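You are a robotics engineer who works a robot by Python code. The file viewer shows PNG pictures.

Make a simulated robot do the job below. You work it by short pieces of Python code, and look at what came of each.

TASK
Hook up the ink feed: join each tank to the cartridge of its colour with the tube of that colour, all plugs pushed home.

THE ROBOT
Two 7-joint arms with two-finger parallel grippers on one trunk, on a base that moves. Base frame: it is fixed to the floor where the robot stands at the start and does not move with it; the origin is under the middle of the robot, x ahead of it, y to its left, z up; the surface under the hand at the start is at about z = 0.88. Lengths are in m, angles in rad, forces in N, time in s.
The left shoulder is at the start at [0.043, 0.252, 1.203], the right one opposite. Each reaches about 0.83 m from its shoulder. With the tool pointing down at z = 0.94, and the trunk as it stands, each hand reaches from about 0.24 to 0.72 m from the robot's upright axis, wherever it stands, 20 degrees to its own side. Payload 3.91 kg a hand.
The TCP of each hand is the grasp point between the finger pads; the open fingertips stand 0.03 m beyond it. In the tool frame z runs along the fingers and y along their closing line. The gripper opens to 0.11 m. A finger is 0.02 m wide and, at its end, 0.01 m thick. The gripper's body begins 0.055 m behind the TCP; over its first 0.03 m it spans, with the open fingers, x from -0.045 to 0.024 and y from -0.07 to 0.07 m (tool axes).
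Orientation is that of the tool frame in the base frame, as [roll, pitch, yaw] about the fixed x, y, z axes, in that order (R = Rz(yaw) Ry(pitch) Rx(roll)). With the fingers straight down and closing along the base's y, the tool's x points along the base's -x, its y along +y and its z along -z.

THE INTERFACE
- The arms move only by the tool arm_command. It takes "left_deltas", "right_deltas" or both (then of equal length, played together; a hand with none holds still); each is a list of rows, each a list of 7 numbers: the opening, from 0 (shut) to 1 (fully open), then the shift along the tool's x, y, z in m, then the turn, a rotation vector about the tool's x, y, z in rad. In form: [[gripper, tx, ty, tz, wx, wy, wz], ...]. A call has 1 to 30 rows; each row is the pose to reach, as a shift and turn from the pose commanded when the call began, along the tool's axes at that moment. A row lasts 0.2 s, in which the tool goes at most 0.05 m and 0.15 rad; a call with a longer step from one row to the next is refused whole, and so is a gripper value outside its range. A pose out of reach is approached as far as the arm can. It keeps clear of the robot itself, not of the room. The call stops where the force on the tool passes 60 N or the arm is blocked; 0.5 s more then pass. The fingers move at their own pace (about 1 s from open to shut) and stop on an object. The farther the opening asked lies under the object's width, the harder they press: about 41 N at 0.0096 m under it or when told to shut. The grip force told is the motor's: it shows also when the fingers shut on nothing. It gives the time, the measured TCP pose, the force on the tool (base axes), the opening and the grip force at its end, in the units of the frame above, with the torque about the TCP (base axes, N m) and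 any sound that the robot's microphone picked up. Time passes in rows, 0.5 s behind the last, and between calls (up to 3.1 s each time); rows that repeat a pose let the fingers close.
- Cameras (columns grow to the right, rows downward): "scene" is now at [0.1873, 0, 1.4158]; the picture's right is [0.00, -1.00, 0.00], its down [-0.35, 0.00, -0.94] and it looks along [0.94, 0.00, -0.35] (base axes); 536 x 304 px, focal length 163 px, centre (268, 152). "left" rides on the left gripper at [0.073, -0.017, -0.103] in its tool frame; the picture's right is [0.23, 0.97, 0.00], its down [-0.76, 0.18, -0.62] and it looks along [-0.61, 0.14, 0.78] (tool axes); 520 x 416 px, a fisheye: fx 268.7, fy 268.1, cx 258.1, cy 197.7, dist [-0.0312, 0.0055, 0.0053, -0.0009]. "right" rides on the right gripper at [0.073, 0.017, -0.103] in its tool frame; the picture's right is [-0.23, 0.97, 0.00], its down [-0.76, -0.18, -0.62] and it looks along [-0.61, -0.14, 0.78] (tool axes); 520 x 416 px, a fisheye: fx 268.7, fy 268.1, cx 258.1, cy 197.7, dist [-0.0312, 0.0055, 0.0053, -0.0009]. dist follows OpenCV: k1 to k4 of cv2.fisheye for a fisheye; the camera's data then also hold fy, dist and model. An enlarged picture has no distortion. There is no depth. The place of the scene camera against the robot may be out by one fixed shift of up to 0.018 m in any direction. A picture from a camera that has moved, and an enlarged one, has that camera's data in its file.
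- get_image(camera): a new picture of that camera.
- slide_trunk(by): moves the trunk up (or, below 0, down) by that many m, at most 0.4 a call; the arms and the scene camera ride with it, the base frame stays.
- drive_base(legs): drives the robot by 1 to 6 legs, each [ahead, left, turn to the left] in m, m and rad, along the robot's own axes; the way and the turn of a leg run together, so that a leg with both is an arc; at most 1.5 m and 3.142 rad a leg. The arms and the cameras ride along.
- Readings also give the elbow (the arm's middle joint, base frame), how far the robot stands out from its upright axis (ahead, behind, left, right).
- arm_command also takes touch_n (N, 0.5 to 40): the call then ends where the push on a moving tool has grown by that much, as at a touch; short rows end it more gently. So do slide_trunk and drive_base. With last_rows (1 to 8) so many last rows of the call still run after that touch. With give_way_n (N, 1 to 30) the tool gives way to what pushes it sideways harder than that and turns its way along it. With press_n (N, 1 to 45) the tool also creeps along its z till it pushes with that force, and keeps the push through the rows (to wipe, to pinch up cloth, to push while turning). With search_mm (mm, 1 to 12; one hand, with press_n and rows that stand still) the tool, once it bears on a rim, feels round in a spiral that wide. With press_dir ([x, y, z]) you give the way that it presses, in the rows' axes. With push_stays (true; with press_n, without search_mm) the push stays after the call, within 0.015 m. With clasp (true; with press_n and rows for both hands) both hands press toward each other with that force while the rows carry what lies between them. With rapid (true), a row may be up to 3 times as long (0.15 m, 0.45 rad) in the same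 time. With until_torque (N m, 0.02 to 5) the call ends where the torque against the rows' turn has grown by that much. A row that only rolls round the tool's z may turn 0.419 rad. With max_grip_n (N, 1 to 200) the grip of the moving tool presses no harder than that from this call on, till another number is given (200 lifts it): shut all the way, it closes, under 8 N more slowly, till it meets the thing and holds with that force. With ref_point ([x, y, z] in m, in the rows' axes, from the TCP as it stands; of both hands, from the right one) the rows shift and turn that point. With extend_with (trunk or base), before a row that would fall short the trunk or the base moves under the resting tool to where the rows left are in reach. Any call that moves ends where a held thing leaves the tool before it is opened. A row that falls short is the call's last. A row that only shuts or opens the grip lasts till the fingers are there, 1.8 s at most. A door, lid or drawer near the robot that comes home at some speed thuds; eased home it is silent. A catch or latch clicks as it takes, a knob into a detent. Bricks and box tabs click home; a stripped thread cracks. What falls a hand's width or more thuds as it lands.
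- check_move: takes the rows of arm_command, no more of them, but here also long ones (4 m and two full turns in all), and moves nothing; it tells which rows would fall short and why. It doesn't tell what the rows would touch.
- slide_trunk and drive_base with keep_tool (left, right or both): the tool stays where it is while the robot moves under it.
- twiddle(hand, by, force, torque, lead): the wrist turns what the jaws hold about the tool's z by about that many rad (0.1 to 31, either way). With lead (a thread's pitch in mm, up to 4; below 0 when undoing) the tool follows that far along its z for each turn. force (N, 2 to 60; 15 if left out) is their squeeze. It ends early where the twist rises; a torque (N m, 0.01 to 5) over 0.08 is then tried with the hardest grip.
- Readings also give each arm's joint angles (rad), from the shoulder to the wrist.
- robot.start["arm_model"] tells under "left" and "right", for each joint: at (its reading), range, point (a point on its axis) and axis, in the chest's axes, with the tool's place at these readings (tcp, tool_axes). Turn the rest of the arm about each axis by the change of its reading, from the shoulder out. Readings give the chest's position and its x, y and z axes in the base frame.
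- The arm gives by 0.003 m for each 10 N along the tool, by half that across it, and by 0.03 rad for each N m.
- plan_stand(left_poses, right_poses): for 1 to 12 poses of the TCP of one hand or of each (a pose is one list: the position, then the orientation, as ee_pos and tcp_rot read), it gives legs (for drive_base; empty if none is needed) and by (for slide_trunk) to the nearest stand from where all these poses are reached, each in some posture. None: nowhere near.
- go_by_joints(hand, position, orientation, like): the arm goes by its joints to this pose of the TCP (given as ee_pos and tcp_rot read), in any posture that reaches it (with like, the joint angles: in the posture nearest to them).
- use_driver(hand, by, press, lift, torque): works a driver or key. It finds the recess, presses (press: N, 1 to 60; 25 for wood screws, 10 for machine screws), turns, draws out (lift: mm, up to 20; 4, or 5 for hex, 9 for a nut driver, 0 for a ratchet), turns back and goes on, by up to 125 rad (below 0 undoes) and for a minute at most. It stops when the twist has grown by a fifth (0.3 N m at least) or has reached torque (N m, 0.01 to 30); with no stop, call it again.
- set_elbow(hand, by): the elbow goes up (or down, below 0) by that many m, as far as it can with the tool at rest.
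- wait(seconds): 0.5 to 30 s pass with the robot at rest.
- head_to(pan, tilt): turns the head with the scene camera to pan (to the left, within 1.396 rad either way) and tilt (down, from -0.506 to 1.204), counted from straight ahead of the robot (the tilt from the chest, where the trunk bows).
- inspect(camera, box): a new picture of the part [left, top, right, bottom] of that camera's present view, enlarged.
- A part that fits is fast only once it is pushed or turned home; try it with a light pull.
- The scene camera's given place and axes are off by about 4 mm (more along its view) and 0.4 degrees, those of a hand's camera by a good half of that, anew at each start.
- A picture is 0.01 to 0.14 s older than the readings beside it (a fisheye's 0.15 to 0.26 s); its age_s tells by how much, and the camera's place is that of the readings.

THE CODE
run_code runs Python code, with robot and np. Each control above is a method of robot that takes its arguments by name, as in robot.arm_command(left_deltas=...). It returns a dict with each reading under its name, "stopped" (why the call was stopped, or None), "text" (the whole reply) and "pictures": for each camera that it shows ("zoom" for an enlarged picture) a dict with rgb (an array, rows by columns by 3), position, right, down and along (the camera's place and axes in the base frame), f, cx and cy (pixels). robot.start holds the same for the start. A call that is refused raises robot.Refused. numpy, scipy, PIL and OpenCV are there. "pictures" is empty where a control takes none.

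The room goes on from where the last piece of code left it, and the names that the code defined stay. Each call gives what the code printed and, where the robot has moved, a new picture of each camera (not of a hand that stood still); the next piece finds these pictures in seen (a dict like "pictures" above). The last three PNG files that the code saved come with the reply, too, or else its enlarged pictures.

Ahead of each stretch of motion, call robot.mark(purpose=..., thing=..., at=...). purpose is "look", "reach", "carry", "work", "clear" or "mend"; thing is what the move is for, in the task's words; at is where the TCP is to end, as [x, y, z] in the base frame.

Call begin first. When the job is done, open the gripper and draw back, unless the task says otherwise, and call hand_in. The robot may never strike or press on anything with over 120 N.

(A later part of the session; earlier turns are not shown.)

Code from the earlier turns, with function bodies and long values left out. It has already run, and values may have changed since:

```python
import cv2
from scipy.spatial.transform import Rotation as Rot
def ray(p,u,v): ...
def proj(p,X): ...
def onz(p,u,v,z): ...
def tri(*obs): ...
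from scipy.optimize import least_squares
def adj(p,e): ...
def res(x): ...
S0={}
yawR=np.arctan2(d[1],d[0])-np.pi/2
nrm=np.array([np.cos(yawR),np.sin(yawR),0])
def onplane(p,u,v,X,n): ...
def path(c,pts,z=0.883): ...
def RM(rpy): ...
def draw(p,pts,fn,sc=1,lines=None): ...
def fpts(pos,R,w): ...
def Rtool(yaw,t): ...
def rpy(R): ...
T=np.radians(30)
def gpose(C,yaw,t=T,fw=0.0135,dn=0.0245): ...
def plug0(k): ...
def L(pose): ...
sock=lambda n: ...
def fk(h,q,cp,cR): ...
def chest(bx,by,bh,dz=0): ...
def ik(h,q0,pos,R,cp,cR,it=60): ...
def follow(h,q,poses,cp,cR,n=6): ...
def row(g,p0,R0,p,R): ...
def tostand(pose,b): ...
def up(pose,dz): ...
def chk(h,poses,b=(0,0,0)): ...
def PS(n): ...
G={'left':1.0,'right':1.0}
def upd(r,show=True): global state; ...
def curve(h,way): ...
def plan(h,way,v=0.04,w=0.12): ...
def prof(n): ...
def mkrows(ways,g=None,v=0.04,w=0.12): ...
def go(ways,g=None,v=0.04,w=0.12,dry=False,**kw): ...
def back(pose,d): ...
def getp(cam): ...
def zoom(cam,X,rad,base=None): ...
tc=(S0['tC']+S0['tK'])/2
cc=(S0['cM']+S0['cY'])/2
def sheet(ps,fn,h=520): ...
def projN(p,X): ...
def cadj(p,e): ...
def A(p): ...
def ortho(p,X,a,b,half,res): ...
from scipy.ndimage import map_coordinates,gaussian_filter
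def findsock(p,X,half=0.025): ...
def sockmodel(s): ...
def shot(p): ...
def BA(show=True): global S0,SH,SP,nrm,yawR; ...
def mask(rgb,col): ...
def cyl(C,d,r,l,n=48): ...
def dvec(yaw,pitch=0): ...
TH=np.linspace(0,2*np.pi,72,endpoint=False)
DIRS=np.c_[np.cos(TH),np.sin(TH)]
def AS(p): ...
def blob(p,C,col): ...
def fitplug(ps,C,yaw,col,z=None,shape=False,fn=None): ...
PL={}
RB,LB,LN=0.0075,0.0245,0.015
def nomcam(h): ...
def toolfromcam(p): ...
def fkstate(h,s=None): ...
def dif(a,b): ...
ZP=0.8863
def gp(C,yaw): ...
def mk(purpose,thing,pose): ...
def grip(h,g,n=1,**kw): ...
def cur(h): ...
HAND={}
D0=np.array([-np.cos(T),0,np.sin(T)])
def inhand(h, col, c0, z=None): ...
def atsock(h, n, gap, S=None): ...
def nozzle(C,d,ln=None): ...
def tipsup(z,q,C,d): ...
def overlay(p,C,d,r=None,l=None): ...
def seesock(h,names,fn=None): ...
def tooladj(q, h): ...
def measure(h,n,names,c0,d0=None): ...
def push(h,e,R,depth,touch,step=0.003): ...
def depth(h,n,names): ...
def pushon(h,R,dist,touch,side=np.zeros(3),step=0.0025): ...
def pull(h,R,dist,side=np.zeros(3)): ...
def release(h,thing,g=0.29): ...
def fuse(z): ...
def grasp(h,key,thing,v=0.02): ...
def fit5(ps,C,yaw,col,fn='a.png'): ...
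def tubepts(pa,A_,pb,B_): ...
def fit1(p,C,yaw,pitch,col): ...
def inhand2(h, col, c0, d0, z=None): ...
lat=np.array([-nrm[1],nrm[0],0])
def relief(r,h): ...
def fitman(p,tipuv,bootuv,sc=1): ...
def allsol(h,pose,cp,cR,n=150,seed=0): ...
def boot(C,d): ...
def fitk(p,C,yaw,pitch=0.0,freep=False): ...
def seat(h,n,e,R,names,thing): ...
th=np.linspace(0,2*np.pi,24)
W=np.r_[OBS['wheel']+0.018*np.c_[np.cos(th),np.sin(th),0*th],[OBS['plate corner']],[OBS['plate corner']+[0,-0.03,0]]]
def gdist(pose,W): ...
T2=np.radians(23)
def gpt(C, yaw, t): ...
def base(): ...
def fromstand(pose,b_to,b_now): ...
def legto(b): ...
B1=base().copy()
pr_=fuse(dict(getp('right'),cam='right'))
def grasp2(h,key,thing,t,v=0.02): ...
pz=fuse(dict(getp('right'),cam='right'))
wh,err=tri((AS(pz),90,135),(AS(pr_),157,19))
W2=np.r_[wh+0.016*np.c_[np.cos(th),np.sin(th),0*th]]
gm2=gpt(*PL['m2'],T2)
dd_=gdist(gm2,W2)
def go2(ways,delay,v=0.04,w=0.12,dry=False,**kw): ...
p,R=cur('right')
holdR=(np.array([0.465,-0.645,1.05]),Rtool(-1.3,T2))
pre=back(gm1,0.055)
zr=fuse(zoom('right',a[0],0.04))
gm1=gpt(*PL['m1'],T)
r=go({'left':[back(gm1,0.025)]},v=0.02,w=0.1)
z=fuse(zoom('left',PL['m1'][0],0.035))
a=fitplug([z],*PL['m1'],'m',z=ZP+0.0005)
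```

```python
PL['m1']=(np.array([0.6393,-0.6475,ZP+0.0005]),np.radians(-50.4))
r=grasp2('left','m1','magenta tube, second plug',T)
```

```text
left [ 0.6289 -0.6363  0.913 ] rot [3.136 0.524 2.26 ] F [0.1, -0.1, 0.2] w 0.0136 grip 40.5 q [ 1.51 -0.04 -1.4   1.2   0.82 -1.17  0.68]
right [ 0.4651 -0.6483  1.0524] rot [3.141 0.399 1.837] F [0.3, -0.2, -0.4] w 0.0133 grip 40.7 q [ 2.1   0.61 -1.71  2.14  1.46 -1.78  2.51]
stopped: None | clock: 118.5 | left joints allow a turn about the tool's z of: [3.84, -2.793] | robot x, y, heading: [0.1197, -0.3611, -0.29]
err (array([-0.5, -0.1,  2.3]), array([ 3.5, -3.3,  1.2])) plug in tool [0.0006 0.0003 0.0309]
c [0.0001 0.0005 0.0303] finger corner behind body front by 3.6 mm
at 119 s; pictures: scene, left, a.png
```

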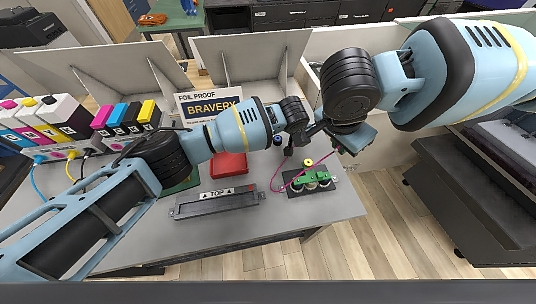

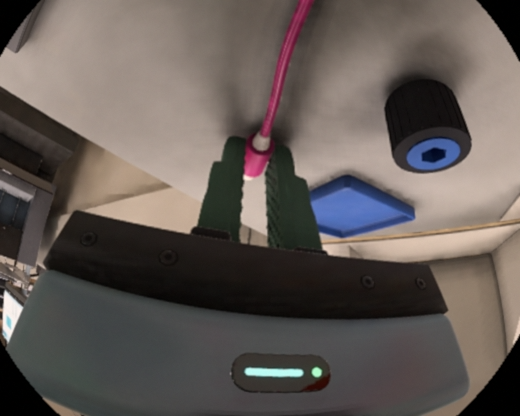

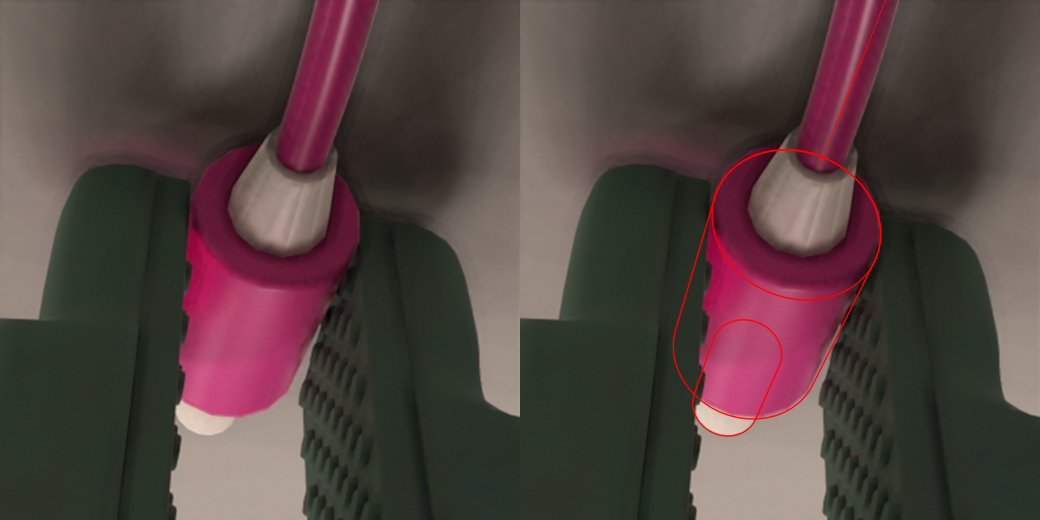

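```python
HAND['left']=(np.array([0.0005,0.0002,0.0306]),Rot.from_rotvec([0,-0.018,0]).apply(D0))
preL=atsock('left','tM',0.009);preR=atsock('right','cM',0.009);bn=base()
cL_=(preL[0]-0.075*nrm+0.02*lat+[0,0,0.235],preL[1]);cR_=(preR[0]-0.075*nrm-0.02*lat+[0,0,0.235],preR[1])
cL2,cR2=fromstand(cL_,B1,bn),fromstand(cR_,B1,bn);print(cL2[0],cR2[0])
pl,Rl=cur('left');pr,Rr=cur('right')
mk('carry','magenta tube to the magenta tank and cartridge',preR)
r=go({'left':[(pl+[0.005,0.02,0.12],Rl),(np.array([0.65,-0.50,1.17]),Rtool(-0.6,T)),cL2],'right':[(np.array([0.47,-0.64,1.16]),Rtool(-1.1,T2)),cR2]},v=0.035)
```

```text
[ 0.6407 -0.3283  1.1728] [ 0.5788 -0.544   1.1716]
left [ 0.6381 -0.3277  1.1719] rot [-3.135  0.508  2.859] F [-0.1, -0.8, -0.6] w 0.0136 grip 40.9 q [ 1.92  0.73 -1.15  2.06  1.28 -1.8   1.23]
right [ 0.5777 -0.5422  1.1712] rot [-3.14   0.391  2.857] F [1.0, 0.3, 0.8] w 0.0133 grip 40.9 q [ 2.25  0.36 -1.55  1.77  1.53 -1.58  1.4 ]
stopped: None | clock: 122.1 | left joints allow a turn about the tool's z of: [4.189, -1.745] | right joints allow a turn about the tool's z of: [1.571, -4.363] | robot x, y, heading: [0.1197, -0.3611, -0.29]
at 122 s; pictures: scene, right, left
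```

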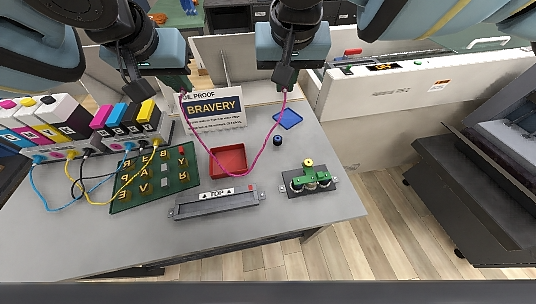

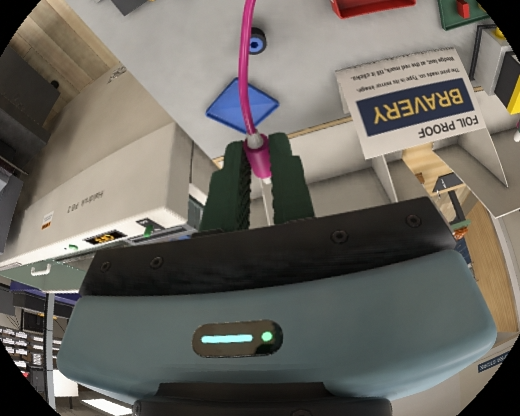

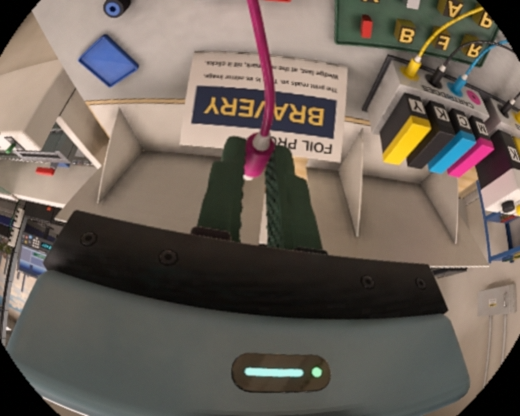

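```python
r=upd(robot.drive_base(legs=[legto(B1)]))
upd(robot.wait(seconds=0.5),show=False)
for h,n in(('left','tM'),('right','cM')):
    p=fuse(dict(getp(h),cam=h));print(h,proj(A(p),S0[n]))
zs=zoom('scene',np.array([0.64,0.05,0.89]),0.16);sheet([zs],'a.png')
```

```text
left [0.6717 0.2173 1.1713] rot [-3.136  0.507  3.039] F [-0.6, 0.7, -0.7] w 0.0136 grip 41.1 q [ 1.92  0.73 -1.15  2.05  1.28 -1.8   1.23]
right [ 0.6502 -0.0022  1.1689] rot [-3.141  0.391  3.035] F [0.0, 0.0, 0.3] w 0.0133 grip 41.0 q [ 2.25  0.36 -1.55  1.76  1.53 -1.58  1.4 ]
stopped: None | clock: 127.0 | robot x, y, heading: [0.1691, 0.0995, -0.118]
left [239.5006  53.1866]
right [265.7652  76.5924]
at 128 s; pictures: scene, right, left, a.png
```

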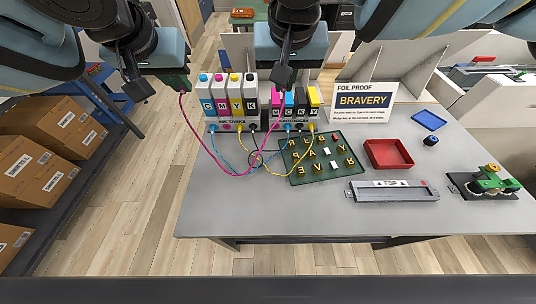

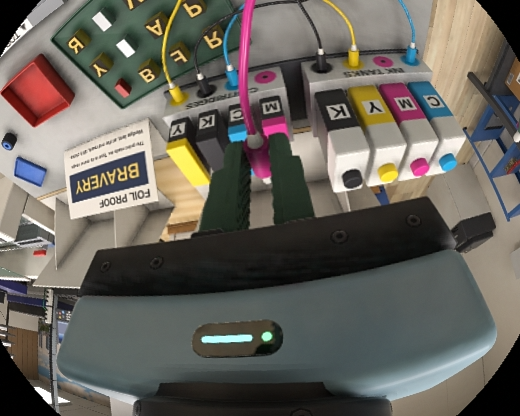

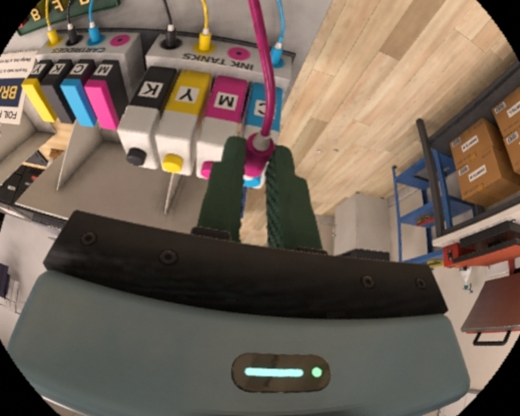

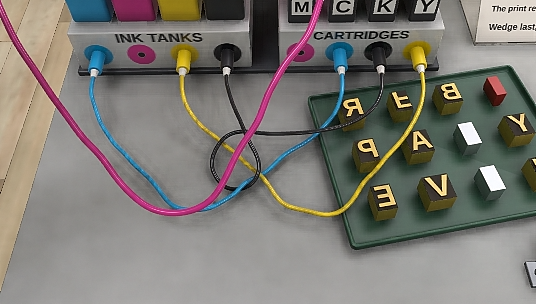

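```python
mk('carry','magenta tube to the magenta tank and cartridge',preR)
ways={h:[(p[0]-0.06*nrm+[0,0,0.09],p[1]),(p[0]-0.012*nrm+[0,0,0.02],p[1]),p] for h,p in(('left',preL),('right',preR))}
r=go(ways,v=0.03)
if r:
    upd(robot.wait(seconds=0.5),show=False)
    zs=zoom('scene',np.array([0.64,0.05,0.89]),0.16);sheet([zs],'b.png')
    print(dif(cur('left'),preL),dif(cur('right'),preR))
```

```text
left [0.7405 0.1833 0.9376] rot [-3.136  0.507  3.039] F [0.1, 0.2, 0.2] w 0.0136 grip 41.9 q [ 1.55  0.62 -1.42  1.79  0.82 -1.38  1.2 ]
right [ 0.7225 -0.0039  0.9367] rot [-3.141  0.391  3.035] F [0.2, 0.1, -0.9] w 0.0133 grip 40.9 q [ 1.86  0.26 -1.79  1.52  1.15 -1.24  1.36]
stopped: None | clock: 130.8 | left joints allow a turn about the tool's z of: [4.712, -2.967] | right joints allow a turn about the tool's z of: [2.618, -4.363] | robot x, y, heading: [0.1691, 0.0997, -0.116]
(array([0.3, 2.2, 0.3]), array([-5.5, -1.2,  3.1])) (array([ 0.2, -0.8, -0.4]), array([-1.4,  0.4,  3. ]))
at 131 s; pictures: scene, right, left, b.png
```

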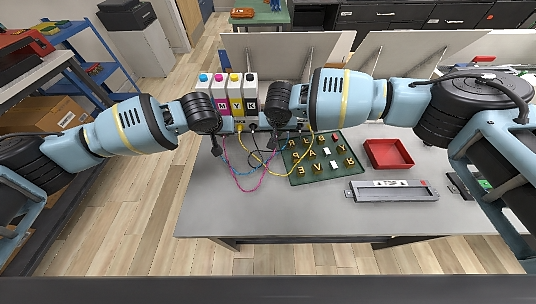

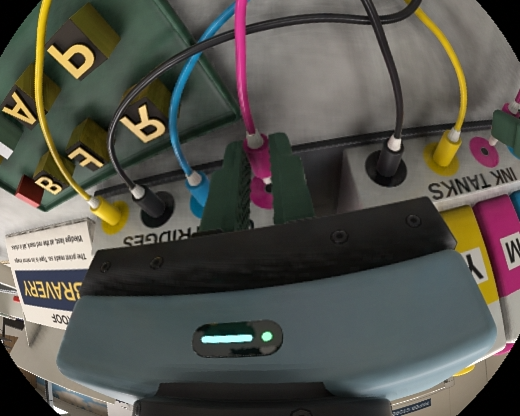

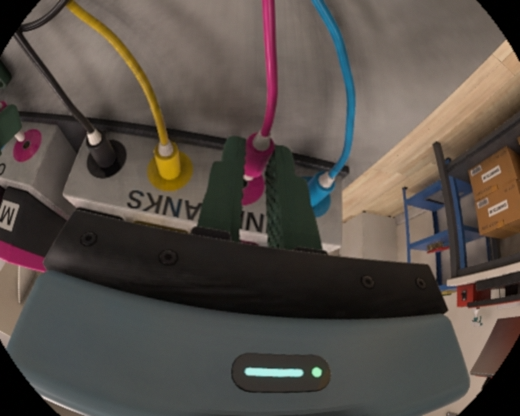

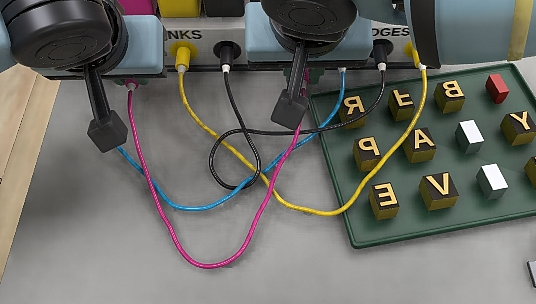

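```python
V={}
for h,n in(('right','cM'),('left','tM')):
    o='left' if h=='right' else 'right'
    V[h,'own']=fuse(zoom(h,S0[n]-0.008*nrm,0.02));V[h,'side']=fuse(zoom(o,S0[n]-0.012*nrm,0.025))
def ov2(z,h,n):
    P,R=cur(h);c,d=HAND[h];im=overlay(z,P+R@c,R@d)
    for rad in(0.0045,0.016):
        pts=projN(AS(z),S0[n]+rad*(np.cos(TH)[:,None]*lat+np.sin(TH)[:,None]*[0,0,1.]))
        cv2.polylines(im,[(pts*16).astype(np.int32)],True,(0,255,0),1,cv2.LINE_AA,4)
    return im
sheet([ov2(V['right','own'],'right','cM'),ov2(V['right','side'],'right','cM')],'a.png')
sheet([ov2(V['left','own'],'left','tM'),ov2(V['left','side'],'left','tM')],'b.png')
```

```text
at 131 s; pictures: a.png, b.png
```

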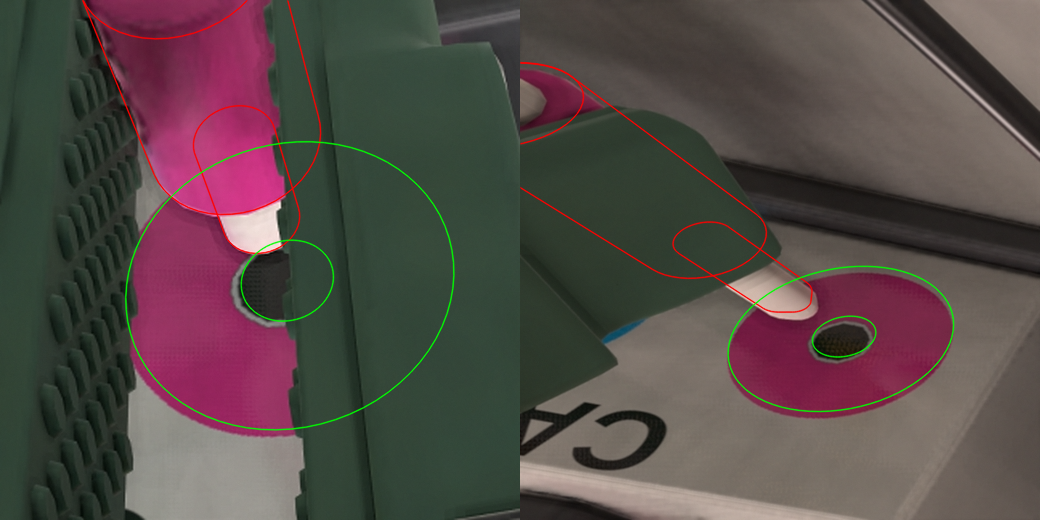

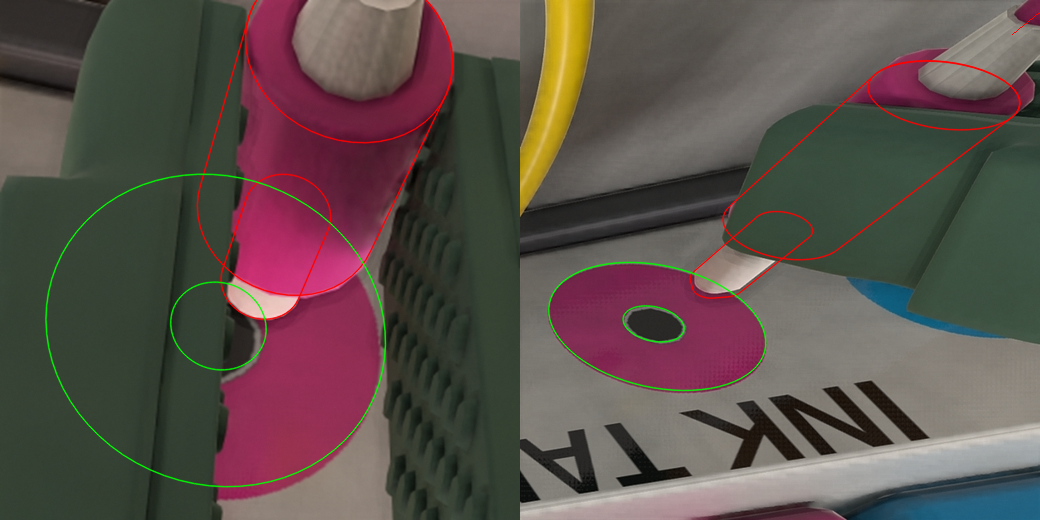

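```python
CUR={h:cur(h) for h in('left','right')};oth={'left':'right','right':'left'};NS={'right':'cM','left':'tM'}
def discpts(z,n,angs):
    q=AS(z);hsv=z['rgb'].astype(float);sig=hsv[...,0]-hsv[...,1];out=[]
    for a in np.radians(angs):
        rs=np.arange(0.0125,0.0195,0.00005);uv=projN(q,S0[n]+rs[:,None]*(np.cos(a)*lat+np.sin(a)*np.array([0,0,1.])))
        v=gaussian_filter(map_coordinates(sig,uv.T[::-1],order=1),3);out.append(uv[np.argmin(np.gradient(v))])
    return np.array(out)
DP={'right':discpts(V['right','own'],'cM',range(95,165,7)),'left':discpts(V['left','own'],'tM',range(15,82,7))}
RP={'right':np.array([(232,288),(237,266),(250,317),(275,326)],float),'left':np.array([(261,338),(253,361),(236,377),(223,381)],float)}
SC={h:findsock(V[h,'side'],S0[NS[h]],half=0.016)[0] for h in NS}
TS={}
for h in NS:
    P,R=CUR[h];c,d=HAND[h]
    for k in('own','side'):TS[h,k]=tipsup(V[h,k],AS(V[h,k]),P+R@c,R@d)
def solve():
    def poses(x):
        return {h:(CUR[h][0]+x[9*i:9*i+3],Rot.from_rotvec(x[9*i+3:9*i+6]).as_matrix()@CUR[h][1],HAND[h][0]+x[9*i+6:9*i+9]) for i,h in enumerate(('left','right'))}
    def cam(z,ps):
        h=z['cam'];P,R,_=ps[h];t,Rn=nomcam(h);z=dict(z);z['position']=P+R@t;z['right'],z['down'],z['along']=(R@Rn).T;return A(z)
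    def res(x):
        ps=poses(x);r=[]
        for h,n in NS.items():
            P,R,c=ps[h];d=HAND[h][1]
            q=cam(V[h,'own'],ps)
            r+=[(np.linalg.norm(onplane(q,*uv,S0[n],nrm)-S0[n])-0.016)/0.0003 for uv in DP[h]]
            r+=[(np.linalg.norm(onplane(q,*uv,S0[n],nrm)-S0[n])-0.0046)/0.0002 for uv in RP[h]]
            q2=cam(V[h,'side'],ps);r+=list((projN(q2,S0[n])-SC[h])/1.2)
            for k,qq in(('own',q),('side',q2)):
                s,al,ppm=TS[h,k];use=al>(0.75 if k=='own' else 0.3)
                r+=list(((projN(qq,nozzle(P+R@c,R@d))@DIRS.T).max(0)-s)[use]/ppm/0.5)
        return np.r_[r,x/np.tile(np.r_[[0.001]*3,[0.002]*3,0.001,0.0003,0.001],2)]
    s=least_squares(res,np.zeros(18),x_scale=0.001,loss='soft_l1');ps=poses(s.x);print((s.x*1000).round(1),s.cost,len(s.fun));E={}
    for h,n in NS.items():
        P,R,c=ps[h];d=HAND[h][1];e=S0[n]-(P+R@(c+d*(LB/2+LN)));E[h]=(e,R)
        print(h,'gap %.1f left %.1f up %.1f'%(e@nrm*1e3,e@lat*1e3,e[2]*1e3))
    return E
E=solve()
```

```text
[-0.4  0.3 -1.   3.   0.  -1.   1.4  0.1 -2.3  0.6  0.8 -0.7 -5.5 -0.1  1.5  0.5 -0.1 -1.1] 52.82714421772373 141
right gap 9.1 left -0.1 up 0.3
left gap 11.7 left -2.7 up -0.6
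at 131 s; pictures: none, as the robot has not moved
```

```python
def seat2(h,n,e,R,thing):
    mk('work',thing,atsock(h,n,-LN))
    r=push(h,e,R,LN+0.005,22)
    if 'snap' in r['text'] and r['stopped'] is None:
        Fa=-np.array(r[h+'_contact_force'])@nrm
        r=pull(h,R,float(np.clip((Fa+3.5)*0.00047,0.005,0.008)),side=relief(r,h))
    o=oth[h];sheet([zoom(h,S0[n]-0.012*nrm,0.024),zoom(o,S0[n]-0.012*nrm,0.025)],'a.png')
e,R=E['right'];seat2('right','cM',e-[0,0,0.0002],R,'magenta plug into the magenta cartridge')
```

```text
left [0.741  0.1835 0.9384] rot [-3.136  0.507  3.039] F [0.0, 0.1, -0.2] w 0.0136 grip 41.2 q [ 1.55  0.62 -1.42  1.79  0.81 -1.38  1.2 ]
right [ 0.7462 -0.0055  0.9369] rot [-3.139  0.38   3.034] F [-9.1, -0.5, 0.6] w 0.0133 grip 40.7 q [ 1.86  0.23 -1.79  1.39  1.2  -1.21  1.27]
stopped: None | clock: 133.6 | right joints allow a turn about the tool's z of: [2.618, -4.363] | robot x, y, heading: [0.169, 0.0997, -0.118] | heard: snap
F along -9.0 left -1.5 up 0.6 [-0.05, 0.23, -0.07]
left [0.741  0.1846 0.938 ] rot [-3.136  0.507  3.039] F [0.0, 0.3, -0.2] w 0.0136 grip 40.7 q [ 1.55  0.62 -1.42  1.79  0.81 -1.38  1.2 ]
right [ 0.7459 -0.0056  0.9366] rot [-3.14   0.392  3.033] F [-0.4, 0.1, 2.0] w 0.0133 grip 41.4 q [ 1.86  0.23 -1.79  1.4   1.18 -1.21  1.28]
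stopped: None | clock: 134.5 | right joints allow a turn about the tool's z of: [2.618, -4.363] | robot x, y, heading: [0.1691, 0.0997, -0.116]
F along -0.4 left 0.1 up 2.0 [-0.01, -0.02, -0.01]
at 135 s; pictures: scene, right, a.png
```

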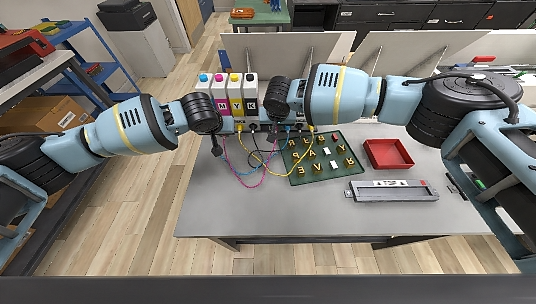

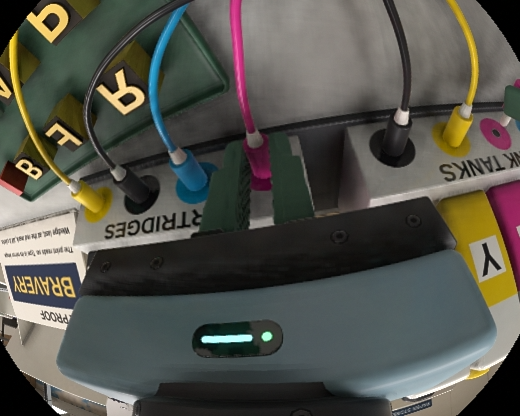

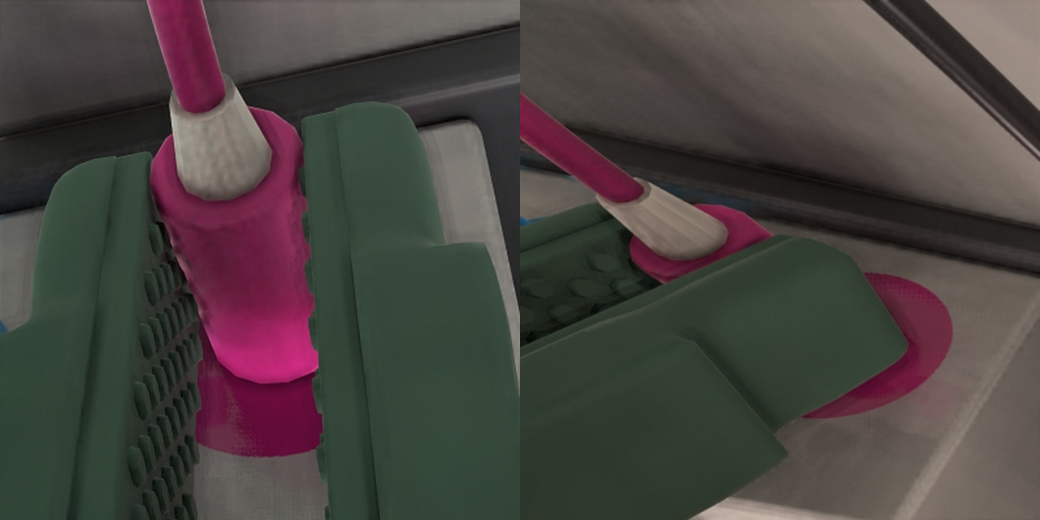

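```python
r=pull('right',R,0.002,side=np.array([0,0,0.0002]))
e,R=E['left'];seat2('left','tM',e+[0,0,0.0006]-0.0005*nrm,R,'magenta plug into the magenta tank')
```

```text
left [0.7411 0.183  0.9375] rot [-3.136  0.507  3.039] F [0.0, -0.7, 0.2] w 0.0136 grip 41.1 q [ 1.55  0.62 -1.42  1.79  0.81 -1.38  1.2 ]
right [ 0.7446 -0.0068  0.9375] rot [-3.14   0.395  3.033] F [6.4, -1.6, 0.3] w 0.0133 grip 40.8 q [ 1.86  0.23 -1.79  1.41  1.17 -1.21  1.3 ]
stopped: None | clock: 135.4 | right joints allow a turn about the tool's z of: [2.618, -4.363] | robot x, y, heading: [0.1691, 0.0997, -0.116]
F along 6.5 left -0.9 up 0.3 [0.0, -0.12, -0.01]
left [0.7669 0.1773 0.9385] rot [3.138 0.496 3.034] F [-15.7, 7.2, 5.0] w 0.0136 grip 41.4 q [ 1.56  0.56 -1.4   1.66  0.84 -1.36  1.13]
right [ 0.745  -0.0047  0.9362] rot [-3.14   0.399  3.033] F [9.4, -1.3, -1.6] w 0.0133 grip 41.2 q [ 1.86  0.23 -1.79  1.41  1.17 -1.21  1.29]
stopped: None | clock: 137.9 | left joints allow a turn about the tool's z of: [4.538, -2.967] | robot x, y, heading: [0.169, 0.0998, -0.116] | heard: snap
F along -16.4 left 5.4 up 5.0 [0.16, 0.2, 0.12]
left [0.7667 0.1776 0.9382] rot [-3.14   0.504  3.032] F [3.0, 0.8, -1.9] w 0.0136 grip 41.2 q [ 1.56  0.57 -1.4   1.68  0.83 -1.35  1.14]
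right [ 0.745  -0.0047  0.9363] rot [-3.139  0.396  3.033] F [3.4, -2.0, 0.3] w 0.0133 grip 40.8 q [ 1.86  0.23 -1.79  1.42  1.17 -1.21  1.3 ]
stopped: None | clock: 138.8 | left joints allow a turn about the tool's z of: [4.538, -2.967] | robot x, y, heading: [0.1692, 0.0997, -0.118]
F along 2.9 left 1.1 up -1.9 [0.05, 0.04, 0.06]
at 139 s; pictures: scene, left, a.png
```

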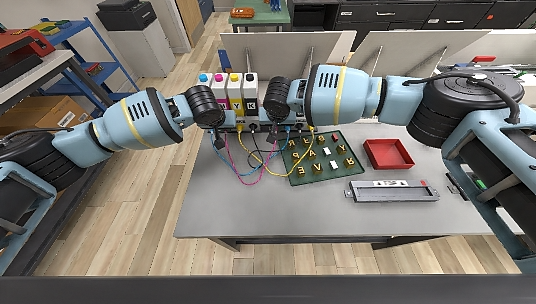

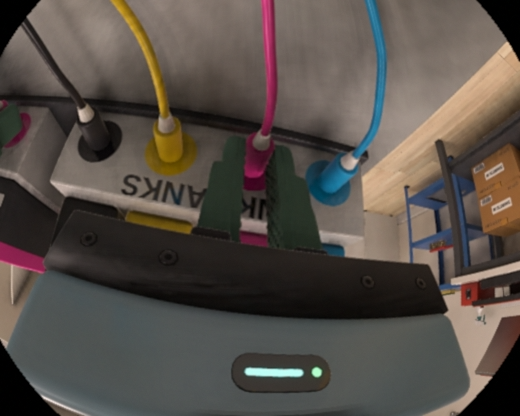

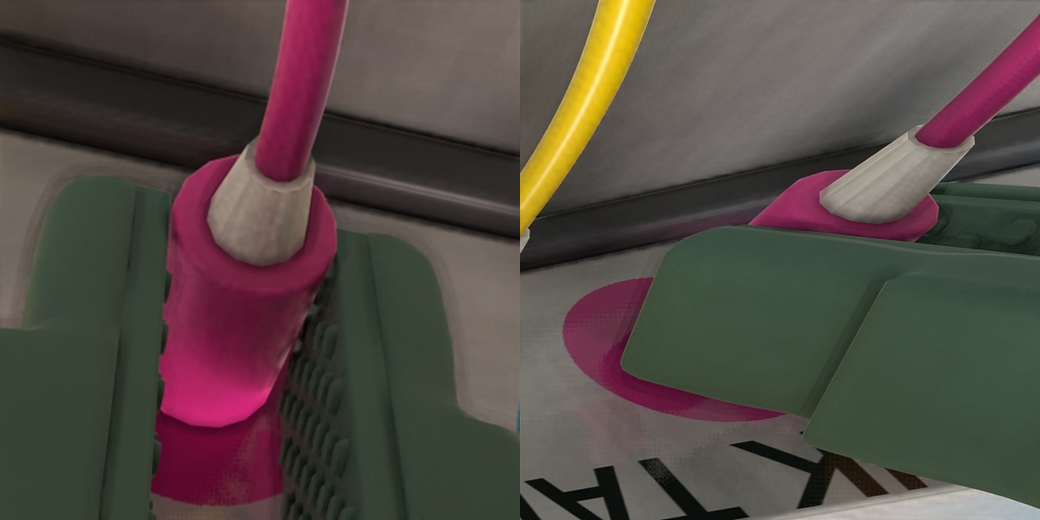

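```python
sheet([zoom('right',S0['cM']-0.012*nrm,0.024),zoom('left',S0['cM']-0.012*nrm,0.025)],'a.png')
```

```text
at 139 s; pictures: a.png
```

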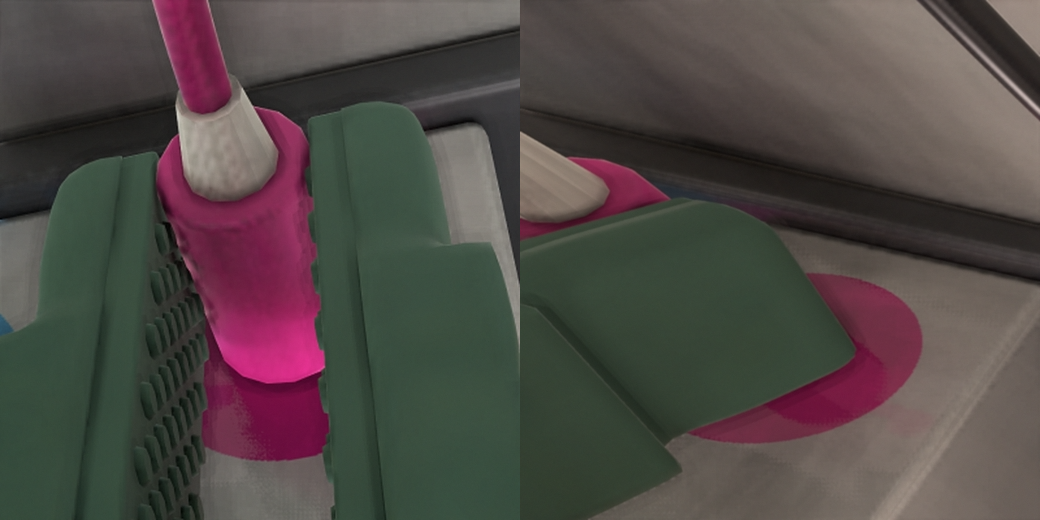

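```python
pl,Rl=cur('left');pr,Rr=cur('right')
endL=(np.array([0.63,0.27,1.10]),Rtool(yawR,T));endR=(np.array([0.60,-0.14,1.10]),Rtool(yawR,T))
mk('clear','magenta plugs',endR)
G['left']=G['right']=0.26
upd(robot.arm_command(left_deltas=[[0.26,0,0,0,0,0,0]],right_deltas=[[0.26,0,0,0,0,0,0]]),show=False)
op=lambda s:0.26 if s<0.4 else 1.0
r=go({'left':[back((pl,Rl),0.11),endL],'right':[back((pr,Rr),0.11),endR]},g={'left':op,'right':op},v=0.035)
upd(robot.wait(seconds=1.0),show=False)
zt=zoom('scene',tc-0.02*nrm,0.07);zc=zoom('scene',cc-0.02*nrm,0.07);sheet([zt,zc],'a.png')
zl=fuse(zoom('left',tc-0.01*nrm,0.10));zr=fuse(zoom('right',cc-0.01*nrm,0.09));sheet([zl,zr],'b.png')
sheet([zoom('scene',np.array([0.64,0.0,0.89]),0.17),zoom('scene',np.array([0.6,-0.5,0.89]),0.15)],'c.png')
```

```text
left [0.6312 0.2676 1.1023] rot [3.137 0.52  3.028] F [-0.1, 0.1, -1.4] w 0.1102 grip 0.0 q [ 1.74  0.95 -1.17  2.32  1.18 -1.7   1.26]
right [ 0.6018 -0.1402  1.1019] rot [3.137 0.517 3.035] F [0.0, 0.0, 0.4] w 0.1103 grip 0.0 q [ 2.16  0.85 -1.65  2.23  1.27 -1.45  1.4 ]
stopped: None | clock: 142.7 | left joints allow a turn about the tool's z of: [4.363, -1.745] | right joints allow a turn about the tool's z of: [1.571, -4.538] | robot x, y, heading: [0.169, 0.0997, -0.116]
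at 144 s; pictures: scene, right, left, a.png, b.png, c.png
```

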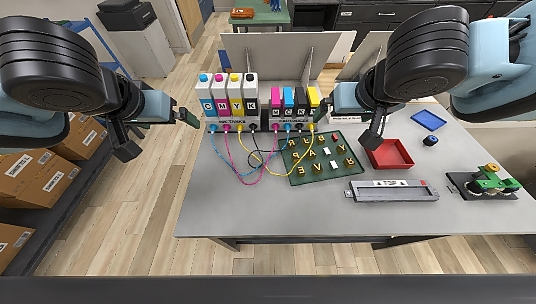

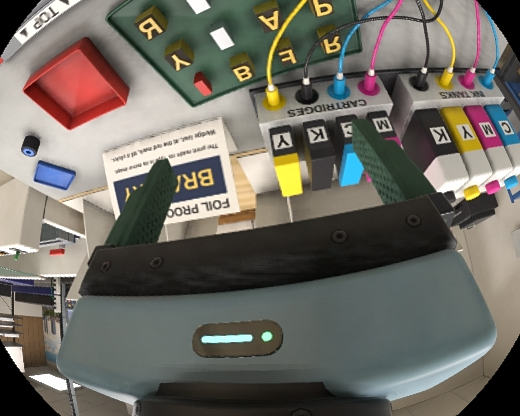

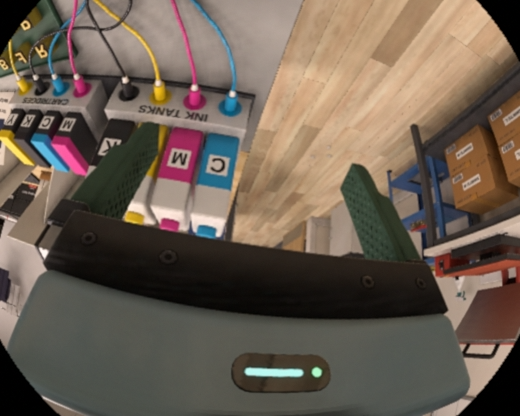

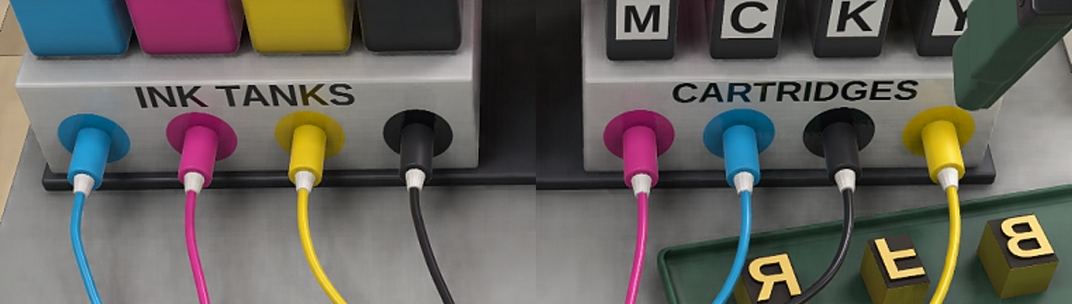

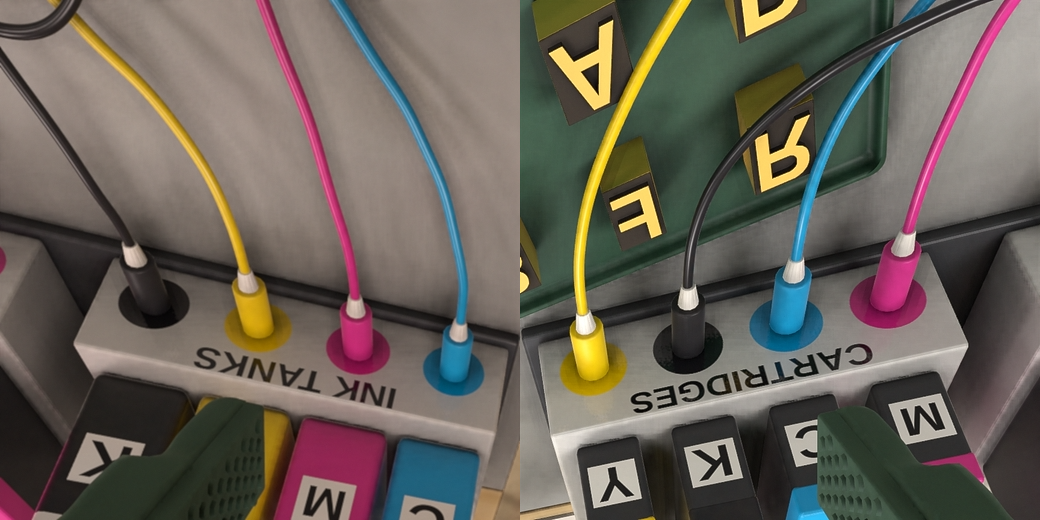

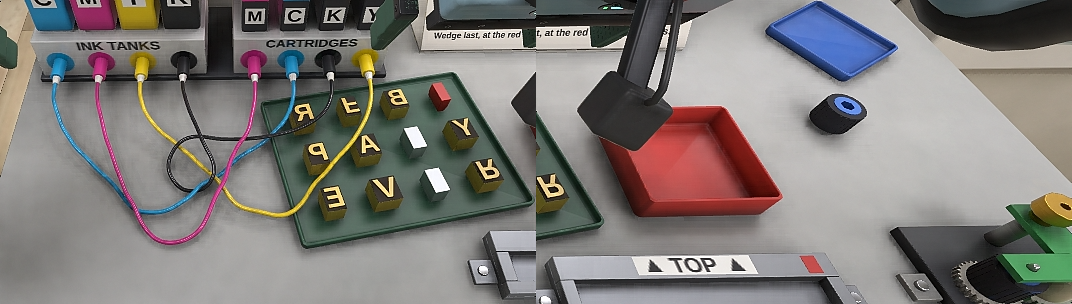

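```python
for zz,pts in((zl,{'tK':(128,246),'tY':(243,275),'tM':(353,299),'tC':(459,325)}),(zr,{'cY':(63,315),'cK':(168,289),'cC':(275,262),'cM':(387,234)})):
    for n,uv in pts.items():
        X=onz(AS(zz),*uv,S0[n][2]);print(n,'stands out %.1f mm, side %.1f'%((S0[n]-X)@nrm*1e3,(X-S0[n])@lat*1e3))
print('expected about %.1f'%((LB+0.0095)*1e3))
```

```text
tK stands out 30.6 mm, side -2.3
tY stands out 29.5 mm, side -2.2
tM stands out 30.7 mm, side -1.6
tC stands out 30.1 mm, side -0.6
cY stands out 31.7 mm, side -1.5
cK stands out 32.0 mm, side -0.7
cC stands out 32.6 mm, side -1.0
cM stands out 33.0 mm, side -1.1
expected about 34.0
at 144 s; pictures: none, as the robot has not moved
```

Request:
hand_in()

```text
Handed in.
```

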